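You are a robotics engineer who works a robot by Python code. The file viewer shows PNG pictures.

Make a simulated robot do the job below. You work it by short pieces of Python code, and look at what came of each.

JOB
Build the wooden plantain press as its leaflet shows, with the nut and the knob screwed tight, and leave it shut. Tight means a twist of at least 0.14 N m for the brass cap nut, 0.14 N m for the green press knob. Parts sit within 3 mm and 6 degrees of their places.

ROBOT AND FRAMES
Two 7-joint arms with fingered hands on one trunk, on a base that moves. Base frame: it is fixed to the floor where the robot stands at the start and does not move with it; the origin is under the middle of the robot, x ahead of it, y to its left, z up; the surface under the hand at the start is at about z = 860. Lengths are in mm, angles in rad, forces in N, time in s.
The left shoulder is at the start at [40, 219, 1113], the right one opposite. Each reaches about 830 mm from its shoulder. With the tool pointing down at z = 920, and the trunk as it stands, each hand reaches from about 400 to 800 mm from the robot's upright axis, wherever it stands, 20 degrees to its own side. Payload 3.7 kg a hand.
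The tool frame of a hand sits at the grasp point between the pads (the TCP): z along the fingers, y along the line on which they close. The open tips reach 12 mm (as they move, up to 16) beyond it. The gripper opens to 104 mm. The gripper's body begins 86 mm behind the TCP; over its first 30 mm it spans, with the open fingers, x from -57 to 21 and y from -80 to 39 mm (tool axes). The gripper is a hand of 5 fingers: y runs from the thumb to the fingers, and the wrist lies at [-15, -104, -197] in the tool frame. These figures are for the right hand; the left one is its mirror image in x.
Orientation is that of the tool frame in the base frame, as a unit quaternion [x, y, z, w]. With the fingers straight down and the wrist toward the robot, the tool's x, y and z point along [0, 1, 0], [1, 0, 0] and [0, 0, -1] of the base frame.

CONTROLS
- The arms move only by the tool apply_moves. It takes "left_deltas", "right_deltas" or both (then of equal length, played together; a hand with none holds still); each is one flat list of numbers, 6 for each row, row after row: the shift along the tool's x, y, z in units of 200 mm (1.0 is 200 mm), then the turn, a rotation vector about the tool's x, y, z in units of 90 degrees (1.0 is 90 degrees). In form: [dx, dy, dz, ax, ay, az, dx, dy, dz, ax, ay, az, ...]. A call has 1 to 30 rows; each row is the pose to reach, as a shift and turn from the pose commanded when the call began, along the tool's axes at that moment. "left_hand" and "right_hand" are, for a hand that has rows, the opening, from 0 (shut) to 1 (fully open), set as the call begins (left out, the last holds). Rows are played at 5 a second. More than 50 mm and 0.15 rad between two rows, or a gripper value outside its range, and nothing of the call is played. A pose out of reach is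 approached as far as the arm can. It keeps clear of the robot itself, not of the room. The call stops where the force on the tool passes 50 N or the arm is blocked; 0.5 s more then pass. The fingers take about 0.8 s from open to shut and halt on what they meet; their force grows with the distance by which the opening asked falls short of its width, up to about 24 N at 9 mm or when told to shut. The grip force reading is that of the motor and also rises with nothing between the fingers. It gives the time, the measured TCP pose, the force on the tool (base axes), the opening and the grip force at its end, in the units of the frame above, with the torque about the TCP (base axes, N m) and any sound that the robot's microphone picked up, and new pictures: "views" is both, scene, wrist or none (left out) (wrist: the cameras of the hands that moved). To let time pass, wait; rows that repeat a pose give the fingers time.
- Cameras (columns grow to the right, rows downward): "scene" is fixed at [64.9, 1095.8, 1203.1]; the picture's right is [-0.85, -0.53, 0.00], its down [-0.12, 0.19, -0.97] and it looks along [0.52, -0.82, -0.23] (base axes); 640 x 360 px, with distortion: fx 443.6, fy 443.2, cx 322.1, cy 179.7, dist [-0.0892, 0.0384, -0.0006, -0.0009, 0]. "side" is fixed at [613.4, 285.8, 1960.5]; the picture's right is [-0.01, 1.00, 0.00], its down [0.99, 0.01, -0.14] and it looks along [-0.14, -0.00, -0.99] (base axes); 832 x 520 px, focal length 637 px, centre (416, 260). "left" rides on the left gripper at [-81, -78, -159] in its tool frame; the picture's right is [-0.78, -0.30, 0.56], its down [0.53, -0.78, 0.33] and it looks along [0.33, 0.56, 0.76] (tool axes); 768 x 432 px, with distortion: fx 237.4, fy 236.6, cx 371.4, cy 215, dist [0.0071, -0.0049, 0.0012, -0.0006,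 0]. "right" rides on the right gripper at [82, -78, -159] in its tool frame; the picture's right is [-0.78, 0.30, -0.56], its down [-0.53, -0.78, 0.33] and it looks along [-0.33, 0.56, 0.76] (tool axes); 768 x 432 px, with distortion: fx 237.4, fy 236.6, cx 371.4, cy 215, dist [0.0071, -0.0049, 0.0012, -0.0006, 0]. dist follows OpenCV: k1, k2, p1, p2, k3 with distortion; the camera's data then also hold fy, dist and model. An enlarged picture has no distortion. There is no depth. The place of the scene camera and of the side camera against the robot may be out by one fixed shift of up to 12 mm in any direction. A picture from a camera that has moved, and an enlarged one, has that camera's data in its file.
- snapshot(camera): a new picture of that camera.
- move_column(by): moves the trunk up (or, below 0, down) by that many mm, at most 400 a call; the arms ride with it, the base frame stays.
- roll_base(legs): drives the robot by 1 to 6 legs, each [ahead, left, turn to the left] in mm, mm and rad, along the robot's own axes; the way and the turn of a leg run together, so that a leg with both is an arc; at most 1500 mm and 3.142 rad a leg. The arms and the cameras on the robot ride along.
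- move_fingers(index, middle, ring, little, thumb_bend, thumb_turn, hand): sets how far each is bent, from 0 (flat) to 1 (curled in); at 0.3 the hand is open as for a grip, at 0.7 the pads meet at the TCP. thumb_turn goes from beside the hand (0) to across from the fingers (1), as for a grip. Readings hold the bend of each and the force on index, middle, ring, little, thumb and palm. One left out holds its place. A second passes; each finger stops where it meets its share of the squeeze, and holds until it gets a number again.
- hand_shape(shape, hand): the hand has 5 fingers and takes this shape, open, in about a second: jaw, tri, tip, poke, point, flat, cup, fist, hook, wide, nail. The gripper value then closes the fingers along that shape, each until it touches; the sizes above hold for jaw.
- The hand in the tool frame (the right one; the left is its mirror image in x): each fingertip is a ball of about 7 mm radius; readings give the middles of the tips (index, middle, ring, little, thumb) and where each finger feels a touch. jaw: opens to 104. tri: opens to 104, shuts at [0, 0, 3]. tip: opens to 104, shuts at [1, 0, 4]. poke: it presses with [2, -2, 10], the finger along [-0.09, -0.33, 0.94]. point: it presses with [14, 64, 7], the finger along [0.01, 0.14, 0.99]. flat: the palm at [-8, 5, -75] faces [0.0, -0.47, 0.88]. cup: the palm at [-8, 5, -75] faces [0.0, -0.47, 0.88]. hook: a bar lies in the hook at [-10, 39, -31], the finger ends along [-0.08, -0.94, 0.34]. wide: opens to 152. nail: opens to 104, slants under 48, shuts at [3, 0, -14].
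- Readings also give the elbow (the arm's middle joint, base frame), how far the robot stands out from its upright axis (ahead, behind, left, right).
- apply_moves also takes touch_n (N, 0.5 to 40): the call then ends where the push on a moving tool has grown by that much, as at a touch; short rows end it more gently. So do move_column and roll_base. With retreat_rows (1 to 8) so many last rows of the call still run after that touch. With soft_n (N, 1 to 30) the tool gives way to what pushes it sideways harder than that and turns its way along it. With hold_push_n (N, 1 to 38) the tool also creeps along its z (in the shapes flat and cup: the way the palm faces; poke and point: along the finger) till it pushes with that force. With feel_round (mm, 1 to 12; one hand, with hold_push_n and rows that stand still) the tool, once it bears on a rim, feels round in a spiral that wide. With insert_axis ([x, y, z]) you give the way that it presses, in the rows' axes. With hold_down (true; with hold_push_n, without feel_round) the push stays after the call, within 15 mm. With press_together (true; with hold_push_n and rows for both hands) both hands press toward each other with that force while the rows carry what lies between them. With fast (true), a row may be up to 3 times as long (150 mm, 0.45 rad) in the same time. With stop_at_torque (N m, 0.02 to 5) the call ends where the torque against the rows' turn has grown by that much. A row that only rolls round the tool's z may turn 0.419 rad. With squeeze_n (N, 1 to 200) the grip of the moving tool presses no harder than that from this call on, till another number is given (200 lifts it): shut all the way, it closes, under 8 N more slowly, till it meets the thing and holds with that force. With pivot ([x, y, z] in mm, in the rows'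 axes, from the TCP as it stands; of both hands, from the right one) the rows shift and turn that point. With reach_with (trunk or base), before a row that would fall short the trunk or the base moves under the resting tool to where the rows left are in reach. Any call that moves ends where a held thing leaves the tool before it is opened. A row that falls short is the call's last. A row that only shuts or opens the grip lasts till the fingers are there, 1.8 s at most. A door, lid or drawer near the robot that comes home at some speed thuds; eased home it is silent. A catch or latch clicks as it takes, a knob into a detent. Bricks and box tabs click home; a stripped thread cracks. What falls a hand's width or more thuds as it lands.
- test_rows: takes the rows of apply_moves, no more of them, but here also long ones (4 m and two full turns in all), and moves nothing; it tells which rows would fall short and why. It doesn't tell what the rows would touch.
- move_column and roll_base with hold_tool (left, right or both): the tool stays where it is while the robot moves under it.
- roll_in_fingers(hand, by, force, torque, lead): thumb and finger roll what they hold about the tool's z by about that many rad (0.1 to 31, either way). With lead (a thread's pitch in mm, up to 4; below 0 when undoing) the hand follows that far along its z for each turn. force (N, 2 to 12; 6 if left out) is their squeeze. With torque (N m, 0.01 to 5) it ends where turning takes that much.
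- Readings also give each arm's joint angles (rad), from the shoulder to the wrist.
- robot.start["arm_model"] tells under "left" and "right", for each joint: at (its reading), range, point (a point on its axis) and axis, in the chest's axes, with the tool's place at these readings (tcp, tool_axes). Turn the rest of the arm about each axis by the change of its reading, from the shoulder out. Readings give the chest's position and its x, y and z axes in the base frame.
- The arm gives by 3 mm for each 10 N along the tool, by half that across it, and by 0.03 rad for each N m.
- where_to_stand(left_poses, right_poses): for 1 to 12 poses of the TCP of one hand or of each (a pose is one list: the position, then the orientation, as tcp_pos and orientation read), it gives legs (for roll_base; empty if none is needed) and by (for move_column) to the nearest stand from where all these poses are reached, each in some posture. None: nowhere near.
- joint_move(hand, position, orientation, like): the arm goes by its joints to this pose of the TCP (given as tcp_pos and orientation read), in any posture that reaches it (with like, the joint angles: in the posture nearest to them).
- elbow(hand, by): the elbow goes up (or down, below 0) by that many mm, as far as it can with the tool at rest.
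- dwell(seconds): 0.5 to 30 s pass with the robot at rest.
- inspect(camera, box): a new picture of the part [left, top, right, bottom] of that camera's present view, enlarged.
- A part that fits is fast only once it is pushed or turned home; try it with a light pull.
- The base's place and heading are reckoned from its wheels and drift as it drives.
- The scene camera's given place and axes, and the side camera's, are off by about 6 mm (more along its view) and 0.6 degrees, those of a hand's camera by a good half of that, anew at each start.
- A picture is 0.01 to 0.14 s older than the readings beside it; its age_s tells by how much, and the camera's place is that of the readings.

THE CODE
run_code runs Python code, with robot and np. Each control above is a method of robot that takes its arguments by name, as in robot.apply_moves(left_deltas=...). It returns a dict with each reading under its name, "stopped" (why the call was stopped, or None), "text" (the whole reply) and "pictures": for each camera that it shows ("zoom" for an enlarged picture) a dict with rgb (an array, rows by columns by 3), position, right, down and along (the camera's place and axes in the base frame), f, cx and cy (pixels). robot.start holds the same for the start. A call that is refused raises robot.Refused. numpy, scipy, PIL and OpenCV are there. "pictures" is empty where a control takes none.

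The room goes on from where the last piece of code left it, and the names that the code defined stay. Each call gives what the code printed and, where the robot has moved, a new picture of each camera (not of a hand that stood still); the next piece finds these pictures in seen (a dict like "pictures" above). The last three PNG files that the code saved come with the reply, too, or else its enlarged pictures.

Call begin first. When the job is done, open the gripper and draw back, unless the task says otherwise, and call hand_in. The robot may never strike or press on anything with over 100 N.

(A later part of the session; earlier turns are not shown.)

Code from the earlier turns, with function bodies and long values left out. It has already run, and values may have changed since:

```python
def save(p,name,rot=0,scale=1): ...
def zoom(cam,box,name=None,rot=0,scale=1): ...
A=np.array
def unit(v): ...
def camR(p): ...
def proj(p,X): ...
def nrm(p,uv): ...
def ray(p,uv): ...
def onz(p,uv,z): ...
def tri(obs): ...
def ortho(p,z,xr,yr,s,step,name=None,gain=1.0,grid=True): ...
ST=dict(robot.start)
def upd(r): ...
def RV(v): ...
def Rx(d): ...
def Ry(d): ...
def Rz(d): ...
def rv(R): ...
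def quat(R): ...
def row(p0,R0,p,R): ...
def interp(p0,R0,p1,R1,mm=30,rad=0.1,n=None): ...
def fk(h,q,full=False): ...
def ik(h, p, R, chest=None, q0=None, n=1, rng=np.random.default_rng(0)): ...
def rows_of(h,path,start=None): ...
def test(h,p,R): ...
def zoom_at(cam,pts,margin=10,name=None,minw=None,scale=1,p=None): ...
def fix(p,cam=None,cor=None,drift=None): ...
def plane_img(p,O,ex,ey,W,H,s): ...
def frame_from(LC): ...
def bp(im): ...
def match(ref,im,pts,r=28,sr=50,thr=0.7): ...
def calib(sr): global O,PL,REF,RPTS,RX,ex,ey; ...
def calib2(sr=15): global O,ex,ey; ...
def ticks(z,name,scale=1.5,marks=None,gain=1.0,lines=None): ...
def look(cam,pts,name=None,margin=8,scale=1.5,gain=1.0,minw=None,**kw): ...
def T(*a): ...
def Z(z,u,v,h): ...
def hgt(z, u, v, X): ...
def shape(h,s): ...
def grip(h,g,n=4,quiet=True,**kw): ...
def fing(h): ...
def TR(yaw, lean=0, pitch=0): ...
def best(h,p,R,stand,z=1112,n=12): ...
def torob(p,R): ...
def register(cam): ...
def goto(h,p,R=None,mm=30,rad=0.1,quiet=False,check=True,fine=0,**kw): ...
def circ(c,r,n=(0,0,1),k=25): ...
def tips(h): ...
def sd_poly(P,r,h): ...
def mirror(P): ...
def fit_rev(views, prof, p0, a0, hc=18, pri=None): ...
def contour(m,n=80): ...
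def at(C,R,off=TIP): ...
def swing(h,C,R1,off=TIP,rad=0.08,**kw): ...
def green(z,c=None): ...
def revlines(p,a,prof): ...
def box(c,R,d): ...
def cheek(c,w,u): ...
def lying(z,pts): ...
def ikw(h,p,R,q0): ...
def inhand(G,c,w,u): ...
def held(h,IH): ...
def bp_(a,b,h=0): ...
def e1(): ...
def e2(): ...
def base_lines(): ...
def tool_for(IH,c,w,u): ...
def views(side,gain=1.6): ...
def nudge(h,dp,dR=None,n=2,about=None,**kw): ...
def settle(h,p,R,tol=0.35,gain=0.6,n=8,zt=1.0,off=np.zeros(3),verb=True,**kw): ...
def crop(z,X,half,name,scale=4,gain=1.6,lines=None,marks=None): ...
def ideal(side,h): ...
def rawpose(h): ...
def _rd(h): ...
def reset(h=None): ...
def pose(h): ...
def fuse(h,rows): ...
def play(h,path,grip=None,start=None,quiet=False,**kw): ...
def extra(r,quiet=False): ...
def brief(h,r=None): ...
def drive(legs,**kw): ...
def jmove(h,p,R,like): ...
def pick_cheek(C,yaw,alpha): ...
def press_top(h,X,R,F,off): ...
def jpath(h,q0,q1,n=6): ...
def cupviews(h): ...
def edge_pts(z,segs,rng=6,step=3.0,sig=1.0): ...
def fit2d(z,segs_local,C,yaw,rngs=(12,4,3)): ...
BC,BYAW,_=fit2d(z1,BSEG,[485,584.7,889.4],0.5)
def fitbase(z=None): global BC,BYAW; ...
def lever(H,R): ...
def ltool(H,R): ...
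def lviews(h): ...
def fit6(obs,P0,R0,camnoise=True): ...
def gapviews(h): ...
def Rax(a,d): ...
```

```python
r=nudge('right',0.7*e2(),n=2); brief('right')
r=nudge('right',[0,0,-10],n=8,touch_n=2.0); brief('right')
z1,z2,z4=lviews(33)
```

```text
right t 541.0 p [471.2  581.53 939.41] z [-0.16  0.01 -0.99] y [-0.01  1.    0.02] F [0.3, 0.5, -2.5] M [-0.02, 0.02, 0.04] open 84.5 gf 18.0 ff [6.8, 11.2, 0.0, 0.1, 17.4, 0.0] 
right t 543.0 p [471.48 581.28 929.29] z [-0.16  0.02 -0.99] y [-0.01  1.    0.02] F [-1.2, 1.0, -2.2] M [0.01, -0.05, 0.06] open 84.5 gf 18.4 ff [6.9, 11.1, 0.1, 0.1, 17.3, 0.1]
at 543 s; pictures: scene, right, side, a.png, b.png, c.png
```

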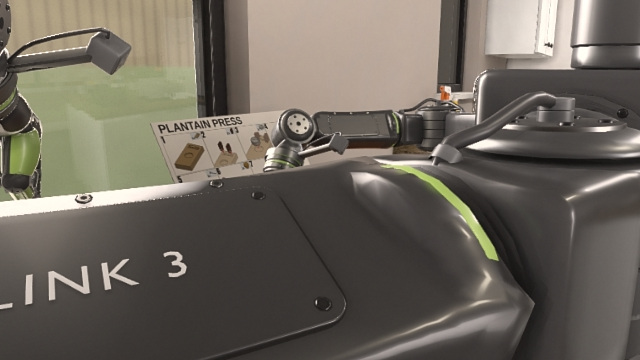

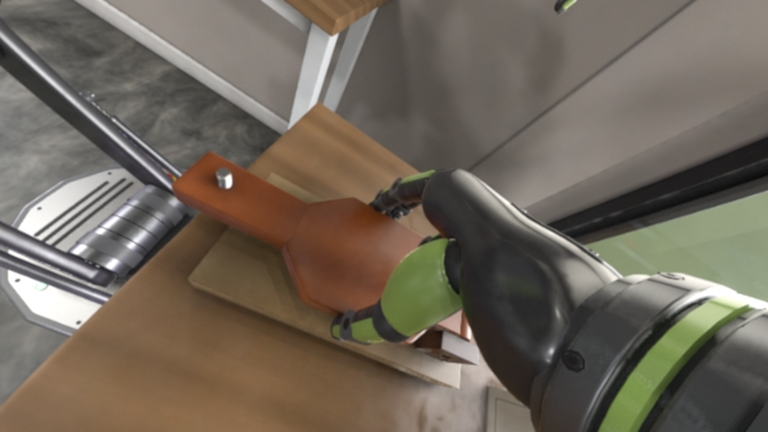

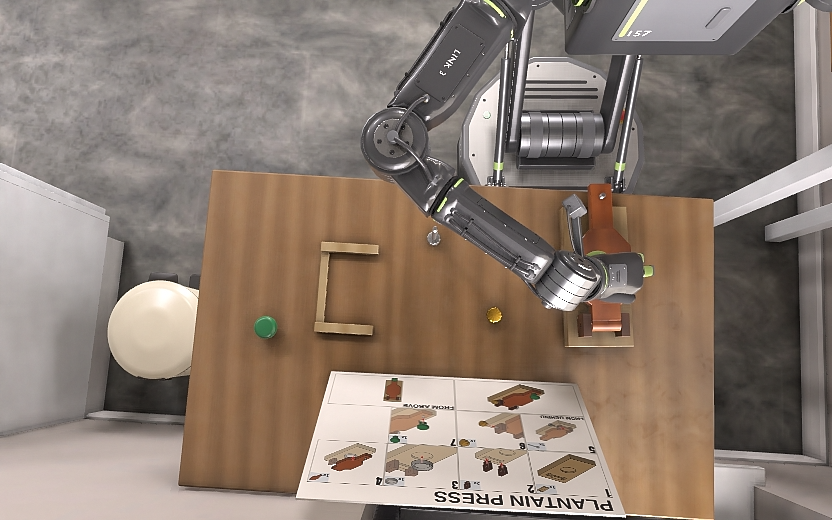

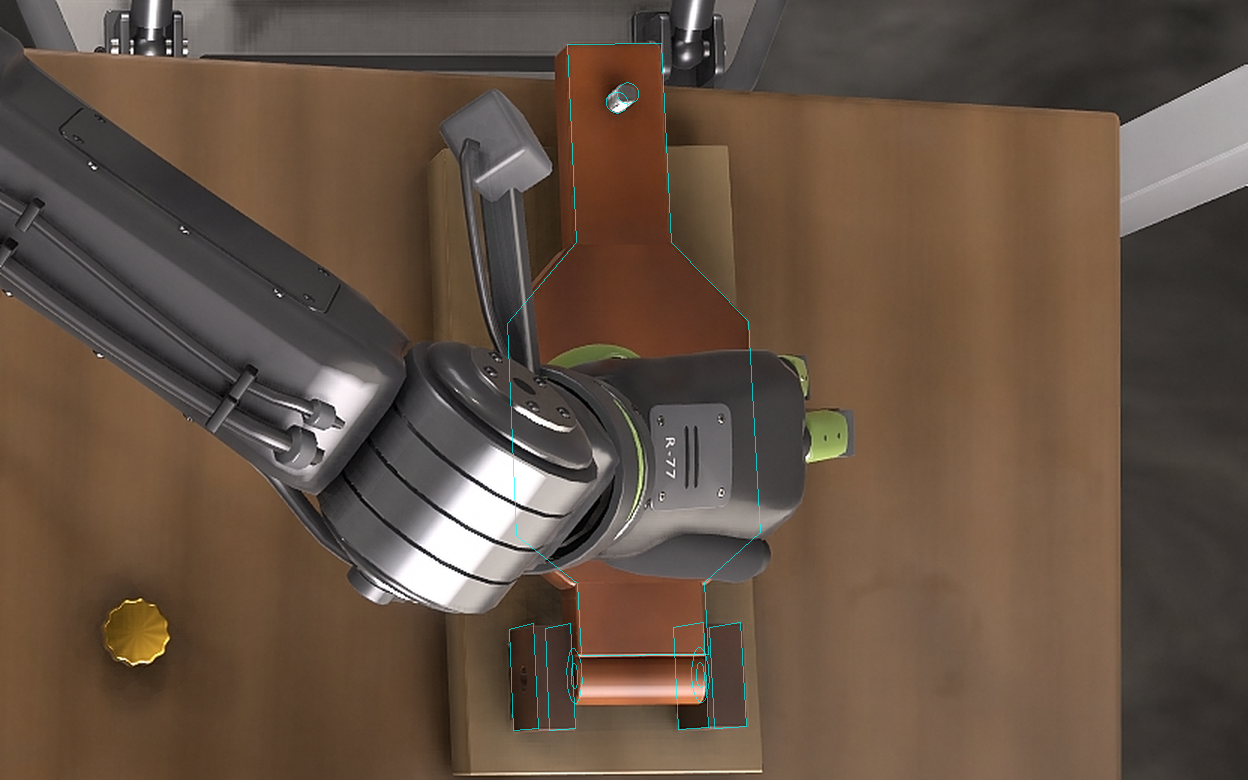

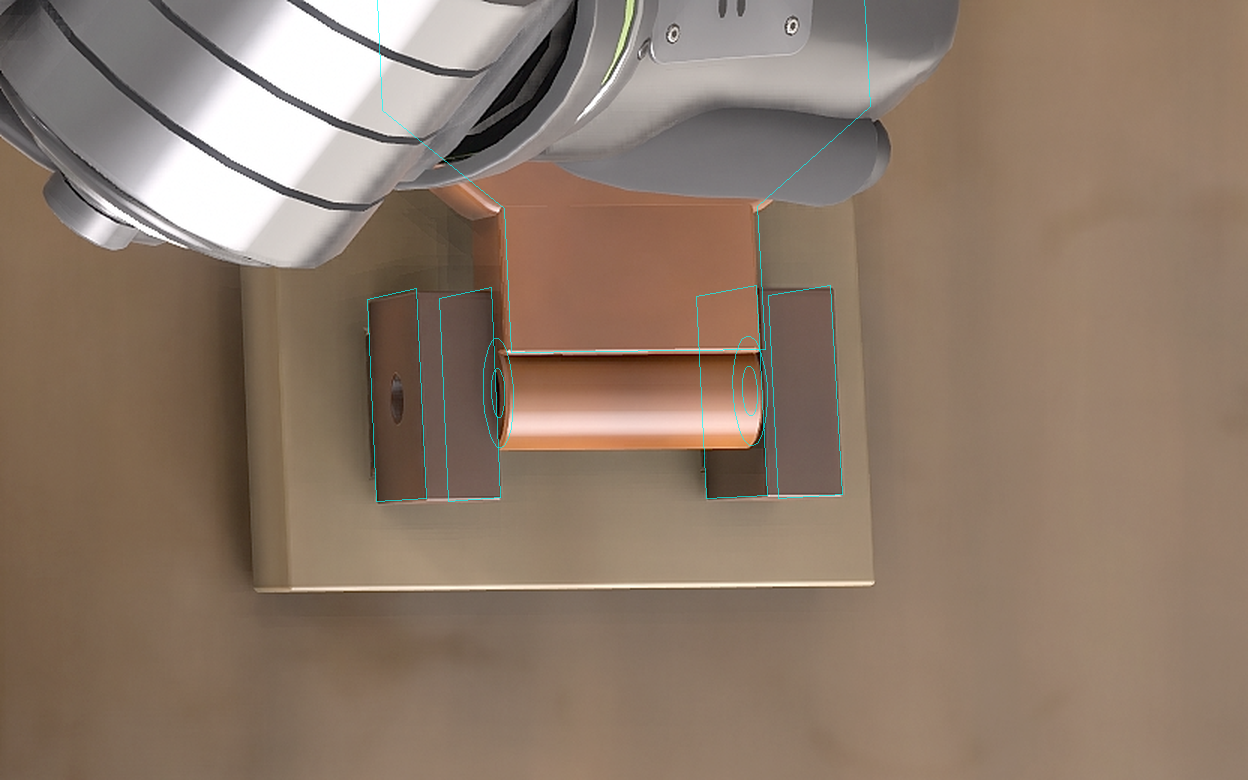

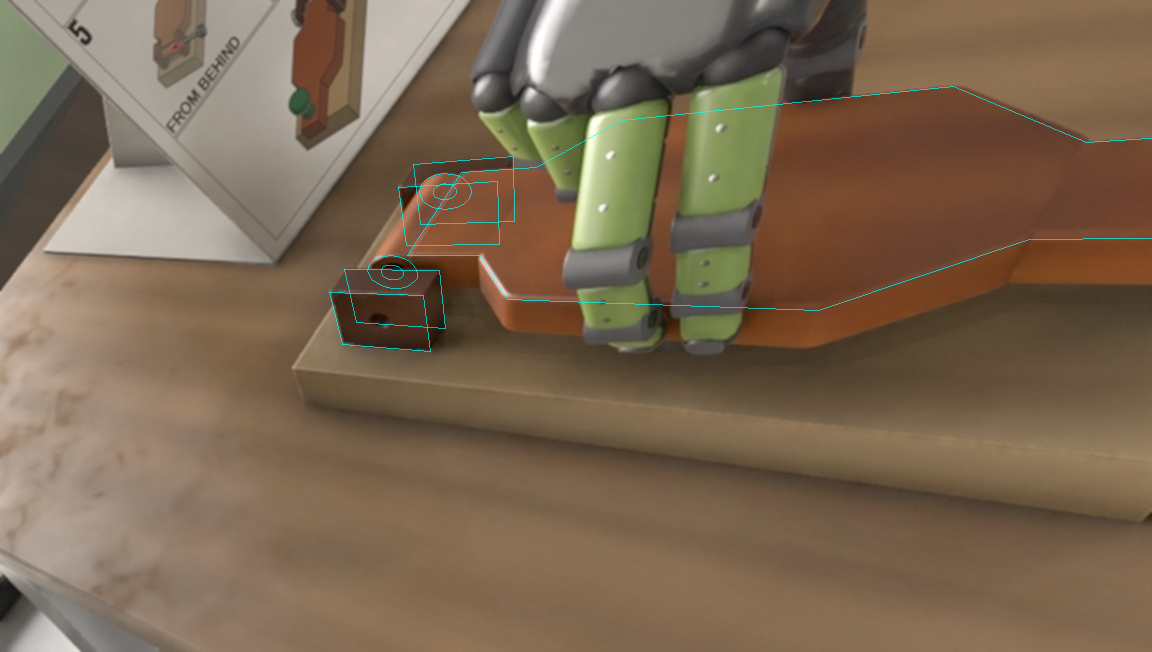

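```python
r=nudge('right',0.4*e2(),n=2); brief('right')
r=nudge('right',[0,0,-12],n=10,touch_n=2.0); brief('right')
z1,z2,z4=lviews(21)
```

```text
right t 543.6 p [471.51 581.7  929.27] z [-0.16  0.02 -0.99] y [-0.01  1.    0.02] F [0.2, 0.3, -2.2] M [0.02, -0.02, -0.02] open 84.5 gf 17.7 ff [6.7, 10.6, 0.0, 0.0, 17.4, 0.0] 
right t 545.9 p [471.36 581.78 917.28] z [-0.16  0.02 -0.99] y [-0.01  1.    0.02] F [-0.2, -0.5, -2.7] M [-0.01, -0.03, 0.04] open 85.0 gf 18.0 ff [6.7, 11.0, 0.0, 0.1, 17.7, 0.1]
at 546 s; pictures: scene, right, side, a.png, b.png, c.png
```

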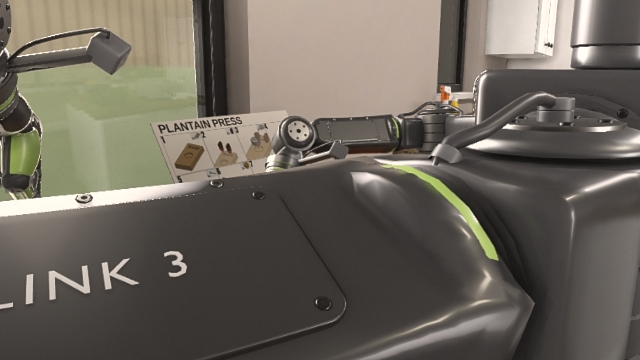

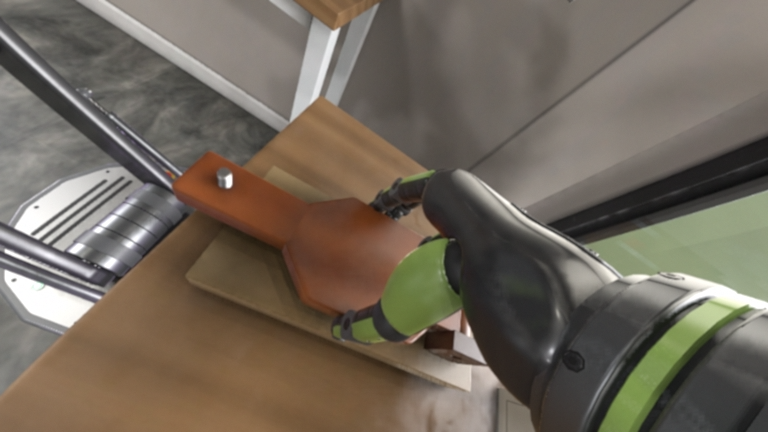

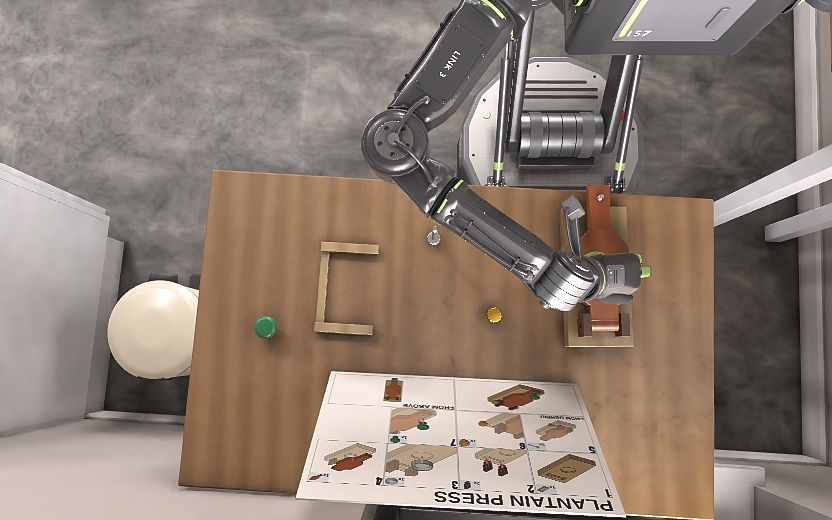

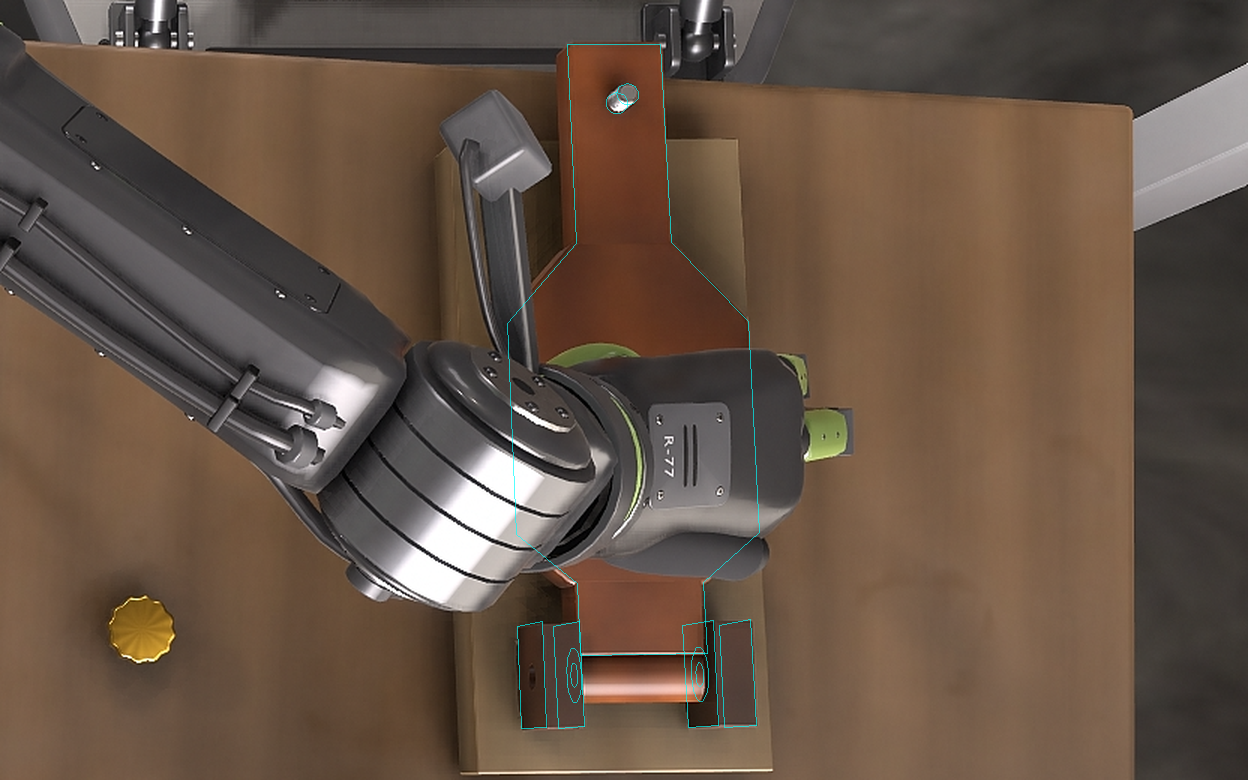

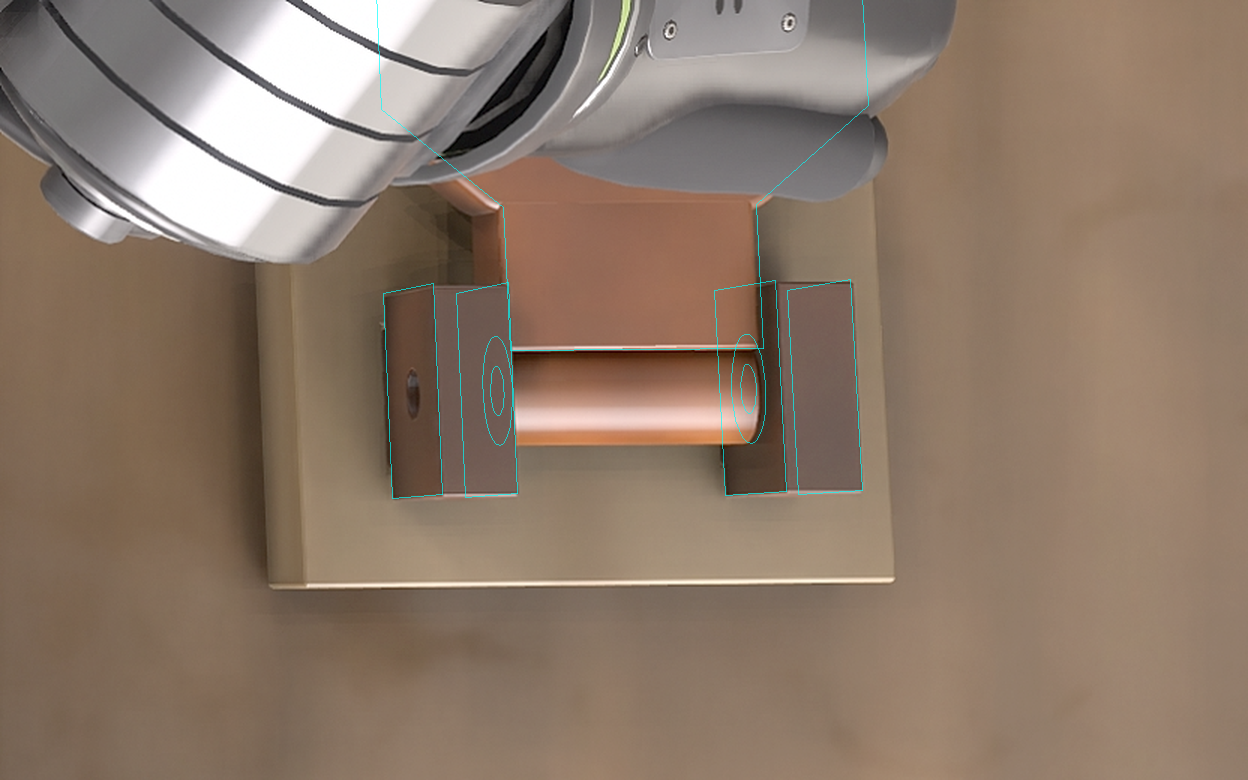

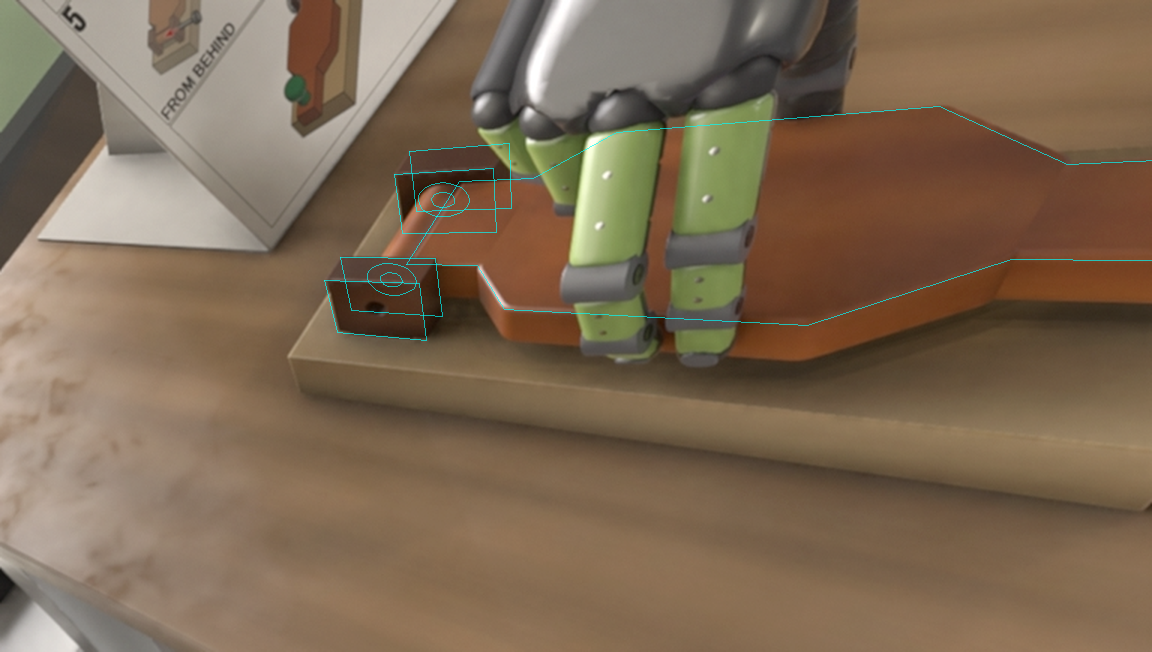

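```python
for i in range(5):
    r=nudge('right',[0,0,-1.0],n=3); 
    r=upd(robot.dwell(seconds=0.6)); brief('right')
    if ST['right_contact_force'][2]>0.3: break
z1,z2,z4=lviews(18)
```

```text
right t 547.2 p [471.47 581.9  916.28] z [-0.16  0.02 -0.99] y [-0.01  1.    0.02] F [0.4, 0.2, -3.0] M [-0.01, -0.01, -0.01] open 85.0 gf 18.0 ff [6.7, 11.1, 0.1, 0.0, 17.8, 0.0] 
right t 548.5 p [471.65 581.88 915.42] z [-0.15  0.02 -0.99] y [-0.01  1.    0.02] F [-0.3, -0.6, -1.9] M [0.01, 0.01, 0.01] open 85.0 gf 18.2 ff [6.7, 11.1, 0.0, 0.0, 17.7, 0.1] 
right t 549.9 p [471.83 581.82 914.56] z [-0.15  0.02 -0.99] y [-0.01  1.    0.02] F [0.4, -0.8, -1.8] M [-0.01, -0.01, 0.01] open 85.0 gf 17.9 ff [6.8, 11.1, 0.0, 0.0, 17.8, 0.0] 
right t 551.2 p [472.   581.75 913.79] z [-0.15  0.02 -0.99] y [-0.01  1.    0.02] F [0.0, -1.0, 0.0] M [-0.07, -0.03, -0.03] open 85.0 gf 18.1 ff [6.6, 11.0, 0.0, 0.0, 17.8, 0.0] 
right t 552.5 p [472.13 581.86 912.97] z [-0.15  0.02 -0.99] y [-0.01  1.    0.02] F [-0.3, -0.3, 2.2] M [-0.07, -0.05, -0.04] open 84.9 gf 17.7 ff [6.7, 11.0, 0.0, 0.1, 17.8, 0.0]
at 553 s; pictures: scene, right, side, a.png, b.png, c.png
```

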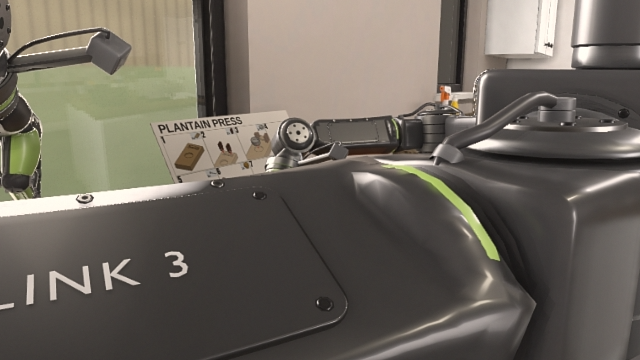

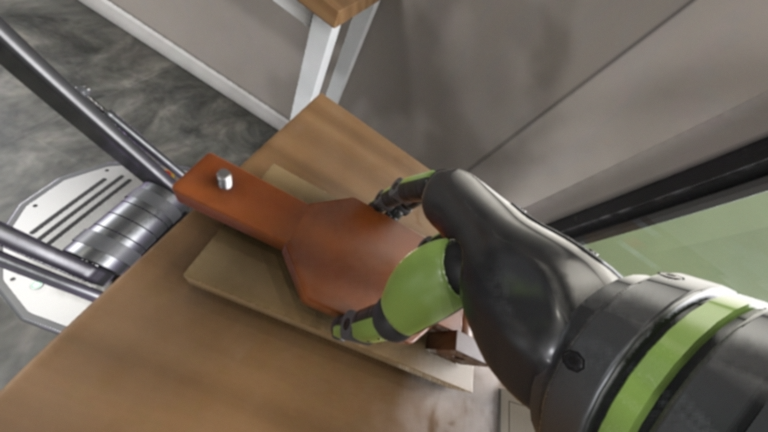

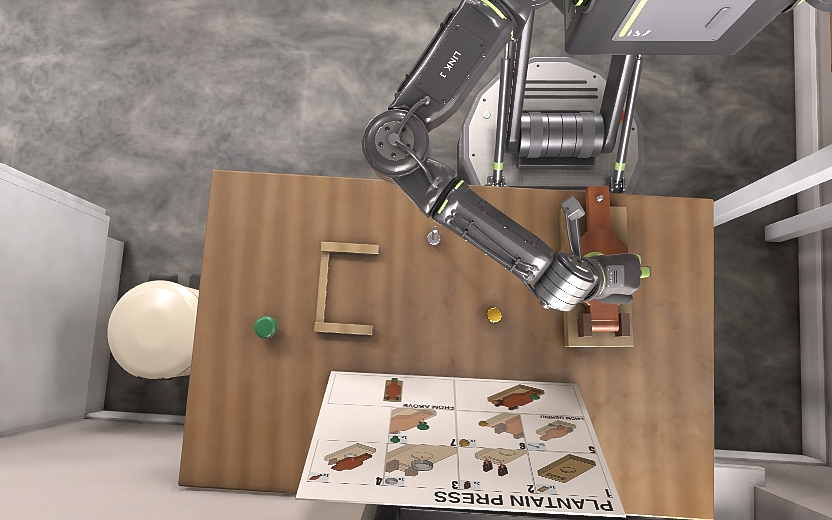

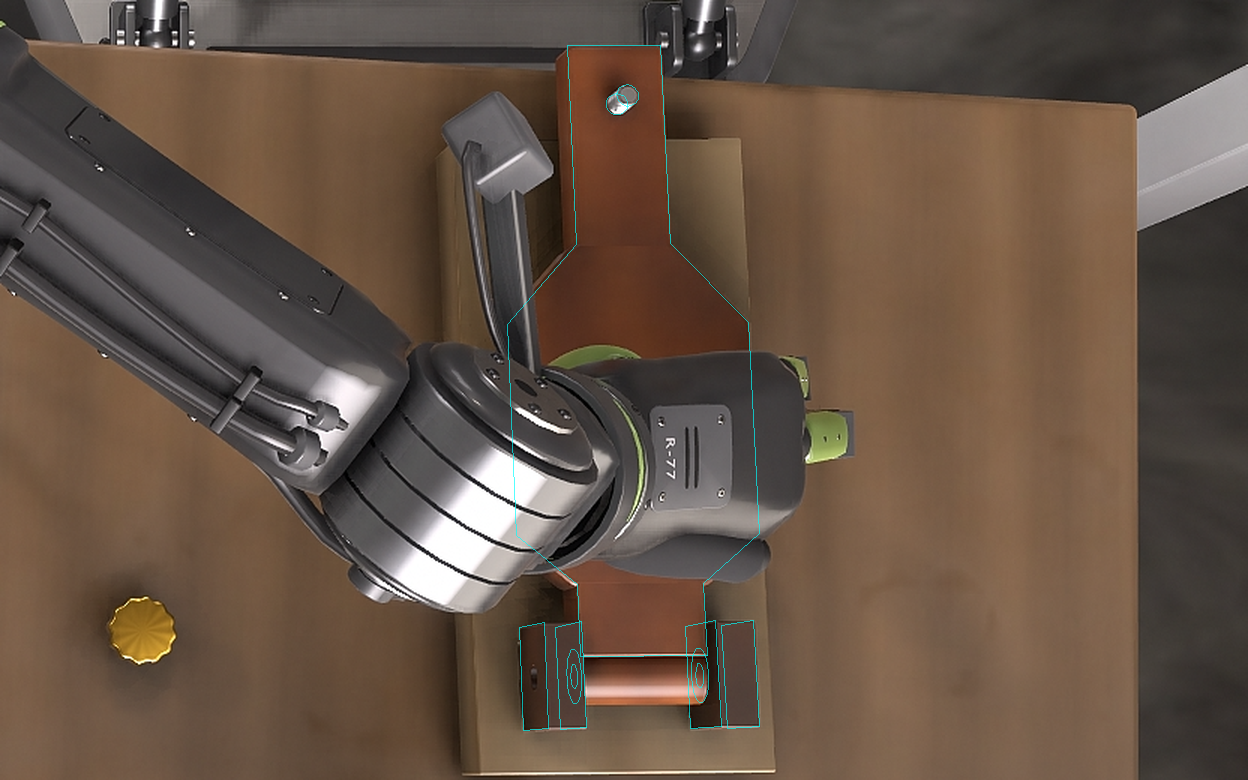

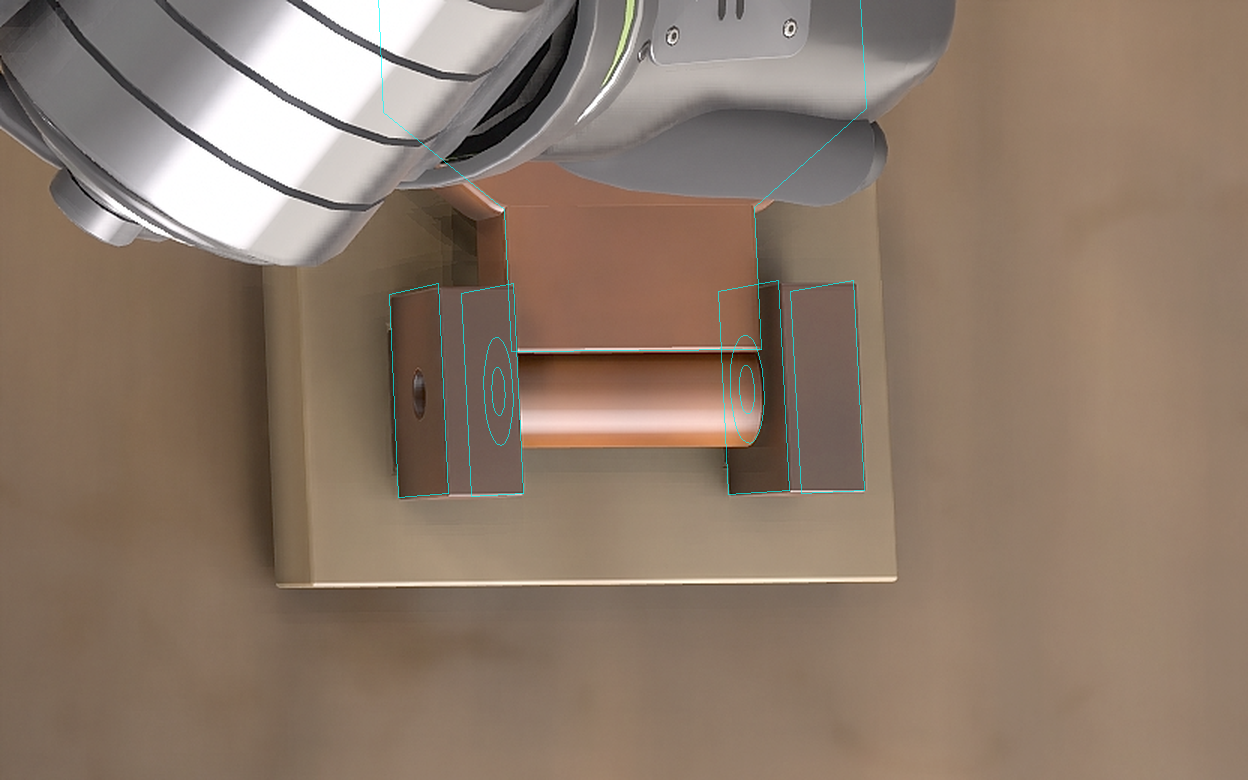

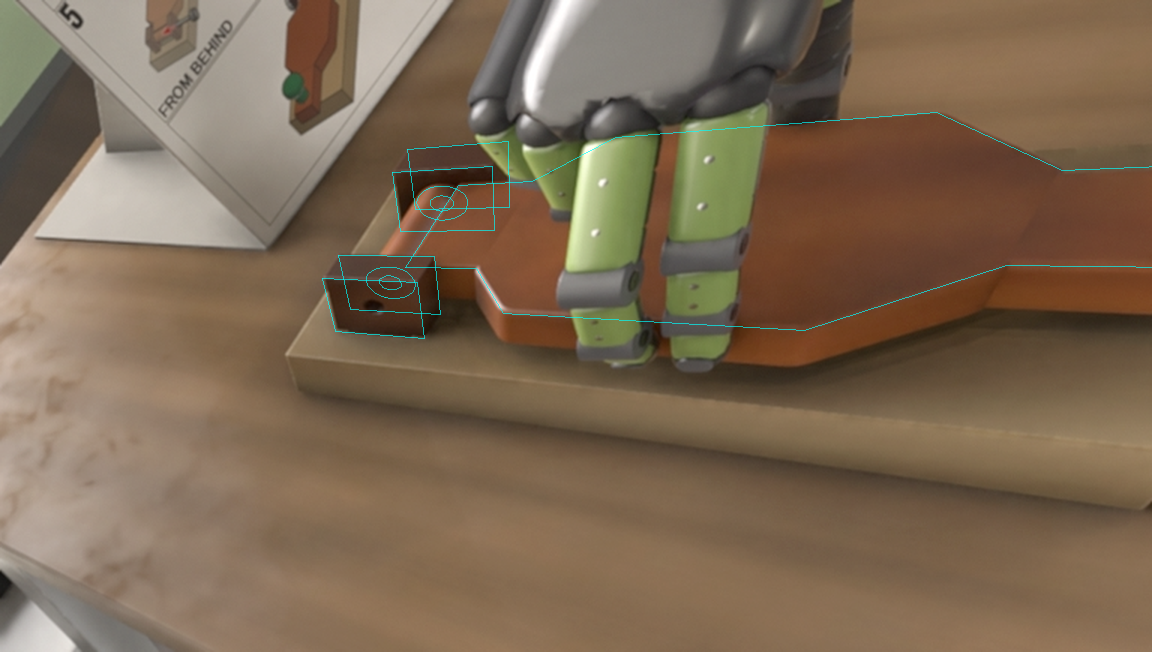

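```python
r=nudge('right',[0,0,0.7],n=2); brief('right')
grip('right',0.88,n=3); brief('right')
grip('right',1.0,n=3); brief('right')
r=nudge('right',[0,0,30],n=5,touch_n=3); brief('right')
r=nudge('right',[0,0,70],n=4); brief('right')
z1,z2,z4=lviews(18)
```

```text
right t 553.2 p [472.24 581.95 913.68] z [-0.15  0.02 -0.99] y [-0.01  1.    0.02] F [-0.4, 0.4, 1.2] M [-0.09, -0.03, -0.02] open 84.9 gf 18.0 ff [6.8, 10.9, 0.0, 0.0, 17.8, 0.0] 
right t 554.4 p [472.24 581.95 913.68] z [-0.15  0.02 -0.99] y [-0.01  1.    0.02] F [0.0, -0.1, 1.1] M [-0.04, -0.03, -0.04] open 89.7 gf 0.0 ff [0.2, 0.0, 0.1, 0.0, 0.2, 0.0] 
right t 555.8 p [472.24 581.95 913.68] z [-0.15  0.02 -0.99] y [-0.01  1.    0.02] F [-1.0, 0.1, 0.1] M [0.01, 0.03, 0.0] open 102.7 gf 0.0 ff [0.0, 0.0, 0.0, 0.0, 0.0, 0.0] 
right t 557.4 p [472.19 581.84 943.58] z [-0.15  0.02 -0.99] y [-0.01  1.    0.02] F [1.1, -0.2, 0.0] M [-0.01, 0.01, 0.01] open 102.7 gf 0.1 ff [0.0, 0.0, 0.0, 0.1, 0.0, 0.0] 
right t 558.7 p [ 472.12  581.85 1013.35] z [-0.15  0.02 -0.99] y [-0.01  1.    0.02] F [0.8, 0.8, -0.1] M [-0.01, -0.03, -0.01] open 102.7 gf 0.1 ff [0.0, 0.1, 0.0, 0.0, 0.0, 0.0]
at 559 s; pictures: scene, right, side, a.png, b.png, c.png
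```

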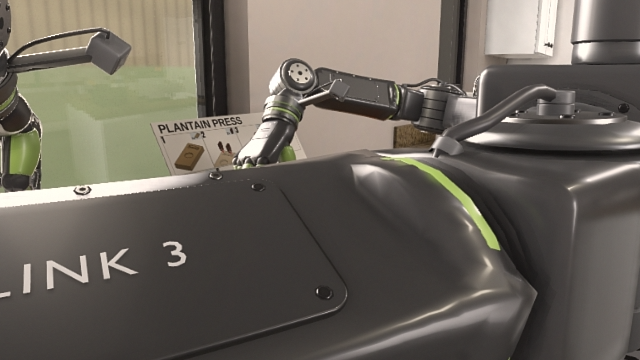

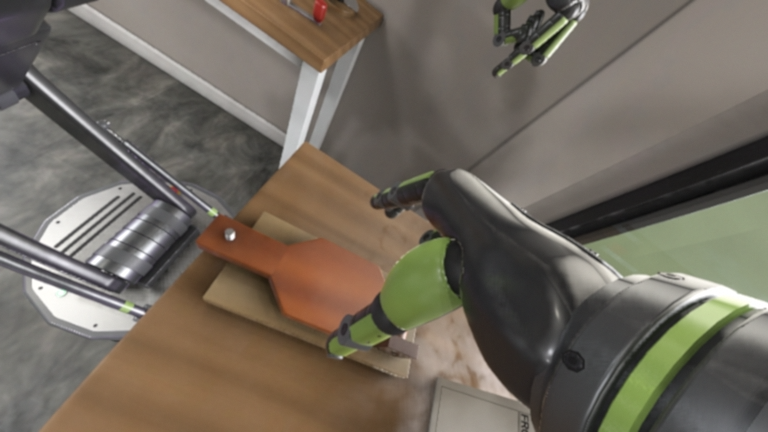

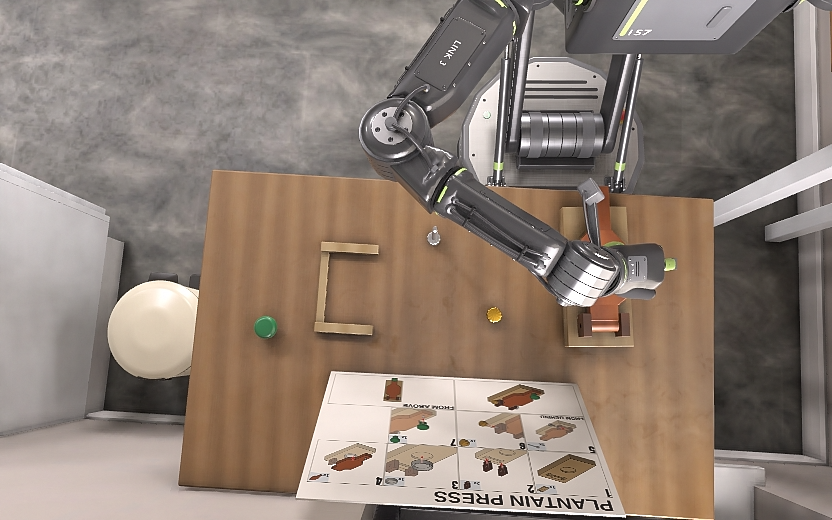

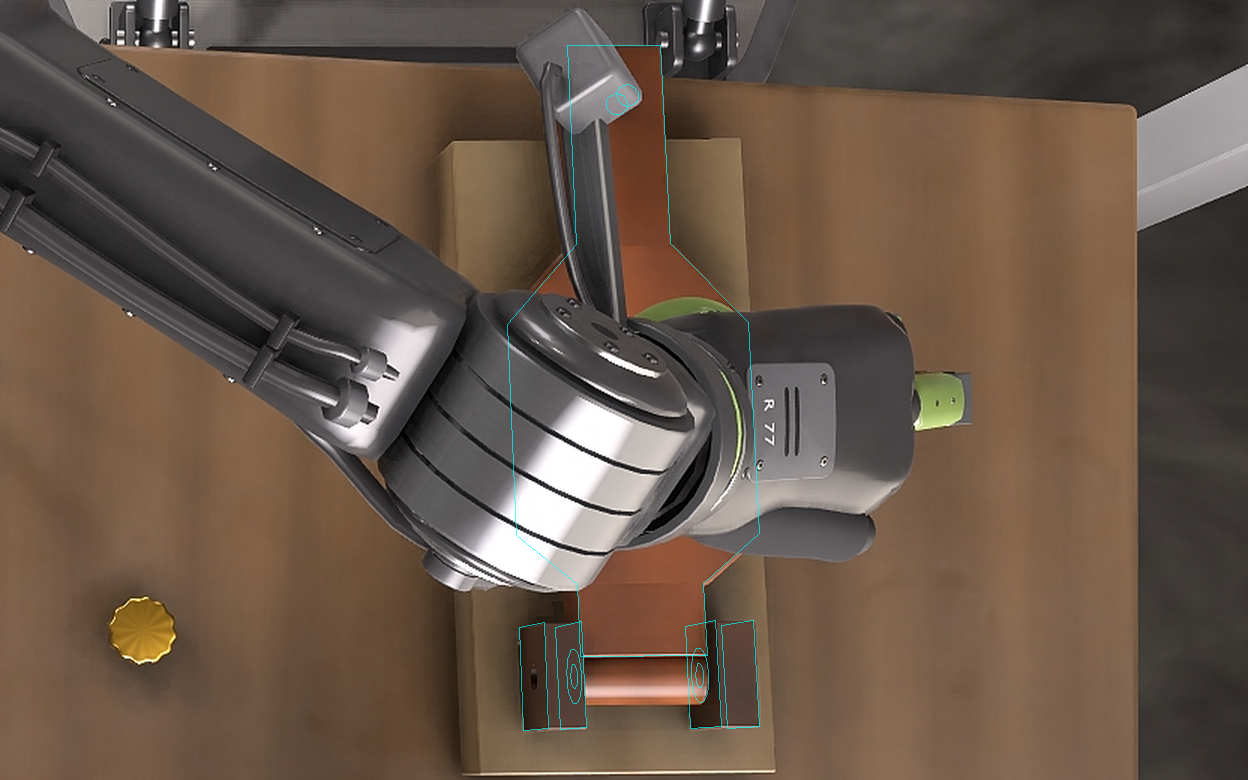

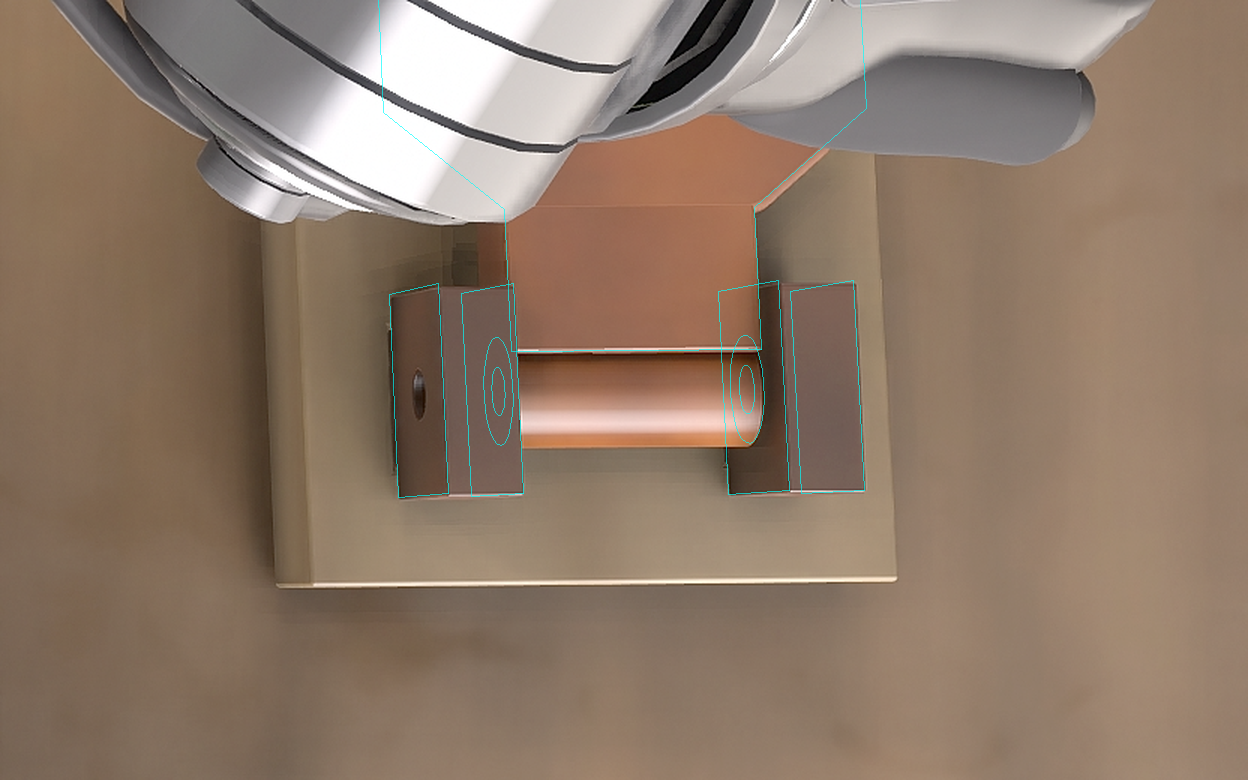

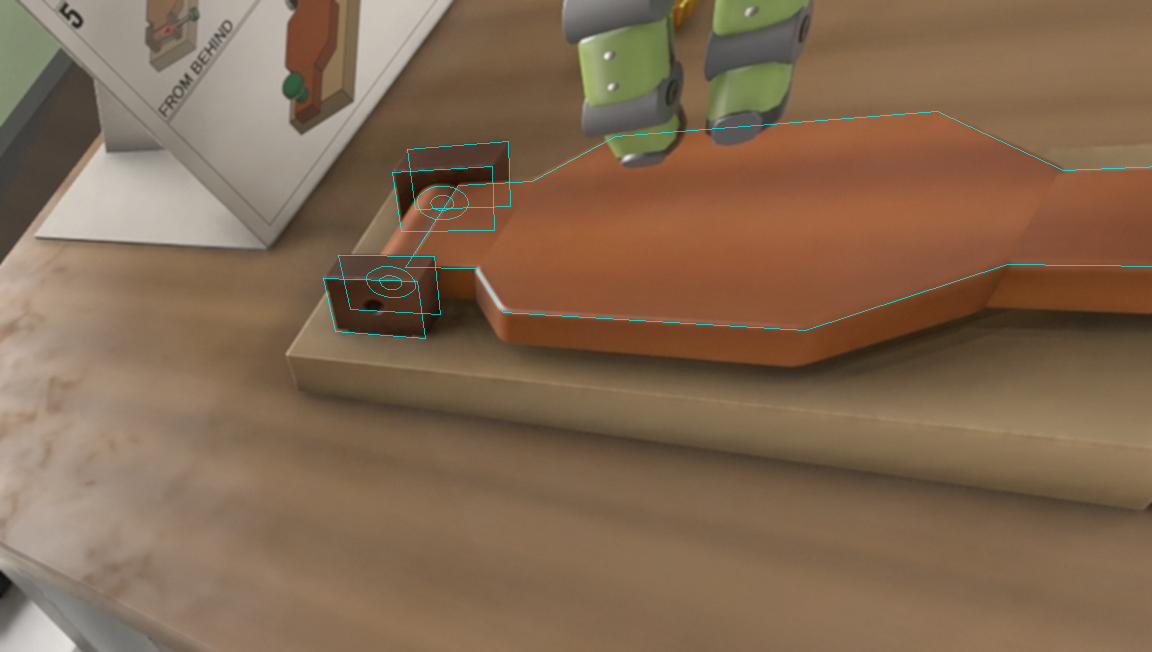

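```python
BOLT=A([418.2,304.6,869.])
print('chest',ST['chest position'], ST['right_joint angles'])
for stand in [(37,648),(-60,648),(37,500),(-60,500),(-100,400)]:
    print(stand)
    for yaw in (-60,-40,-20,0,20,45):
        R=TR(yaw,55); print('  ',yaw,best('right',at(BOLT,R),R,stand,n=8))
R=TR(BYAW,-35)
for b in (145,70): print('ins',b,best('right',at(bp_(85,b,18),R),R,(37,648)))
```

```text
chest [37.0, 647.1, 1147.3] [1.578, 0.688, -1.398, 1.644, 2.089, -1.279, -0.602]
(37, 648)
   -60 margin 0.01 q [ 1.82  0.51 -2.33  1.66  1.51 -2.    1.73] elbow [ 355.  284. 1168.]
   -40 margin 0.01 q [ 1.82  0.57 -2.29  1.91  1.24 -2.    1.66] elbow [ 347.  269. 1166.]
   -20 margin 0.01 q [ 2.    0.46 -2.56  2.16 -2.04  1.76 -1.46] elbow [ 346.  295. 1217.]
   0 margin 0.01 q [ 1.66  0.87 -2.18  2.37  0.47 -2.    1.21] elbow [ 294.  195. 1120.]
   20 none
   45 none
(-60, 648)
   -60 margin 0.01 q [ 1.67  0.36 -2.22  1.13  1.35 -2.    1.37] elbow [ 282.  331. 1131.]
   -40 margin 0.01 q [ 1.65  0.5  -2.08  1.48  1.03 -2.    1.3 ] elbow [ 266.  291. 1125.]
   -20 margin 0.01 q [ 1.54  0.67 -1.91  1.78  0.66 -2.    1.1 ] elbow [ 240.  245. 1096.]
   0 margin 0.13 q [ 1.37  0.86 -1.73  2.03  0.33 -1.87  0.82] elbow [ 197.  200. 1064.]
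   20 margin 0.30 q [ 1.2   1.07 -1.58  2.21  0.13 -1.56  0.58] elbow [ 137.  158. 1050.]
   45 margin 0.24 q [ 0.08  1.05 -0.3   2.28  0.2  -1.02 -0.2 ] elbow [ 12. 155. 951.]
(37, 500)
   -60 margin 0.03 q [ 1.81  0.07 -2.34  1.46  1.86 -1.97  1.86] elbow [ 388.  270. 1175.]
   -40 margin 0.01 q [ 1.8   0.1  -2.24  1.69  1.59 -2.    1.81] elbow [ 388.  261. 1172.]
   -20 margin 0.01 q [ 1.8   0.14 -2.21  1.93  1.34 -2.    1.75] elbow [ 387.  252. 1172.]
   0 margin 0.01 q [ 1.79  0.19 -2.22  2.17  1.06 -2.    1.66] elbow [ 386.  234. 1169.]
   20 margin 0.11 q [ 1.86  0.22 -2.35  2.39 -2.38  1.9  -1.56] elbow [ 380.  222. 1186.]
   45 none
(-60, 500)
   -60 margin 0.01 q [ 1.69 -0.08 -2.42  0.89 -1.4   2.   -1.7 ] elbow [ 294.  317. 1134.]
   -40 margin 0.01 q [ 1.69  0.05 -2.2   1.25  1.38 -2.    1.44] elbow [ 296.  278. 1140.]
   -20 margin 0.14 q [ 1.78  0.11 -2.24  1.57  1.22 -1.87  1.43] elbow [ 292.  261. 1165.]
   0 margin 0.01 q [ 1.59  0.34 -1.98  1.86  0.71 -2.    1.17] elbow [ 285.  191. 1109.]
   20 margin 0.09 q [ 1.37  0.56 -1.78  2.1   0.29 -1.91  0.8 ] elbow [ 253.  128. 1053.]
   45 margin 0.21 q [ 1.11  0.85 -1.54  2.3   0.04 -1.48  0.39] elbow [ 180.   53. 1014.]
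(-100, 400)
   -60 none
   -40 margin 0.01 q [ 1.52 -0.36 -2.23  0.52  1.33 -2.    1.11] elbow [ 230.  304. 1085.]
   -20 margin 0.08 q [ 1.62 -0.17 -2.12  1.08 -1.99  1.93 -1.94] elbow [ 249.  251. 1118.]
   0 margin 0.08 q [ 1.58  0.01 -1.97  1.45  0.81 -1.93  1.1 ] elbow [ 257.  195. 1107.]
   20 margin 0.15 q [ 1.49  0.2  -1.86  1.76  0.48 -1.86  0.89] elbow [ 252.  134. 1080.]
   45 margin 0.43 q [ 1.28  0.48 -1.67  2.03  0.15 -1.57  0.5 ] elbow [ 217.   50. 1028.]
ins 145 margin 0.71 q [ 1.06  0.31 -1.08  1.72  0.67 -1.18  1.41] elbow [350. 349. 970.]
ins 70 margin 0.69 q [ 1.08  0.54 -1.09  1.82  0.81 -1.09  1.37] elbow [328. 279. 987.]
at 559 s; pictures: none, as the robot has not moved
```

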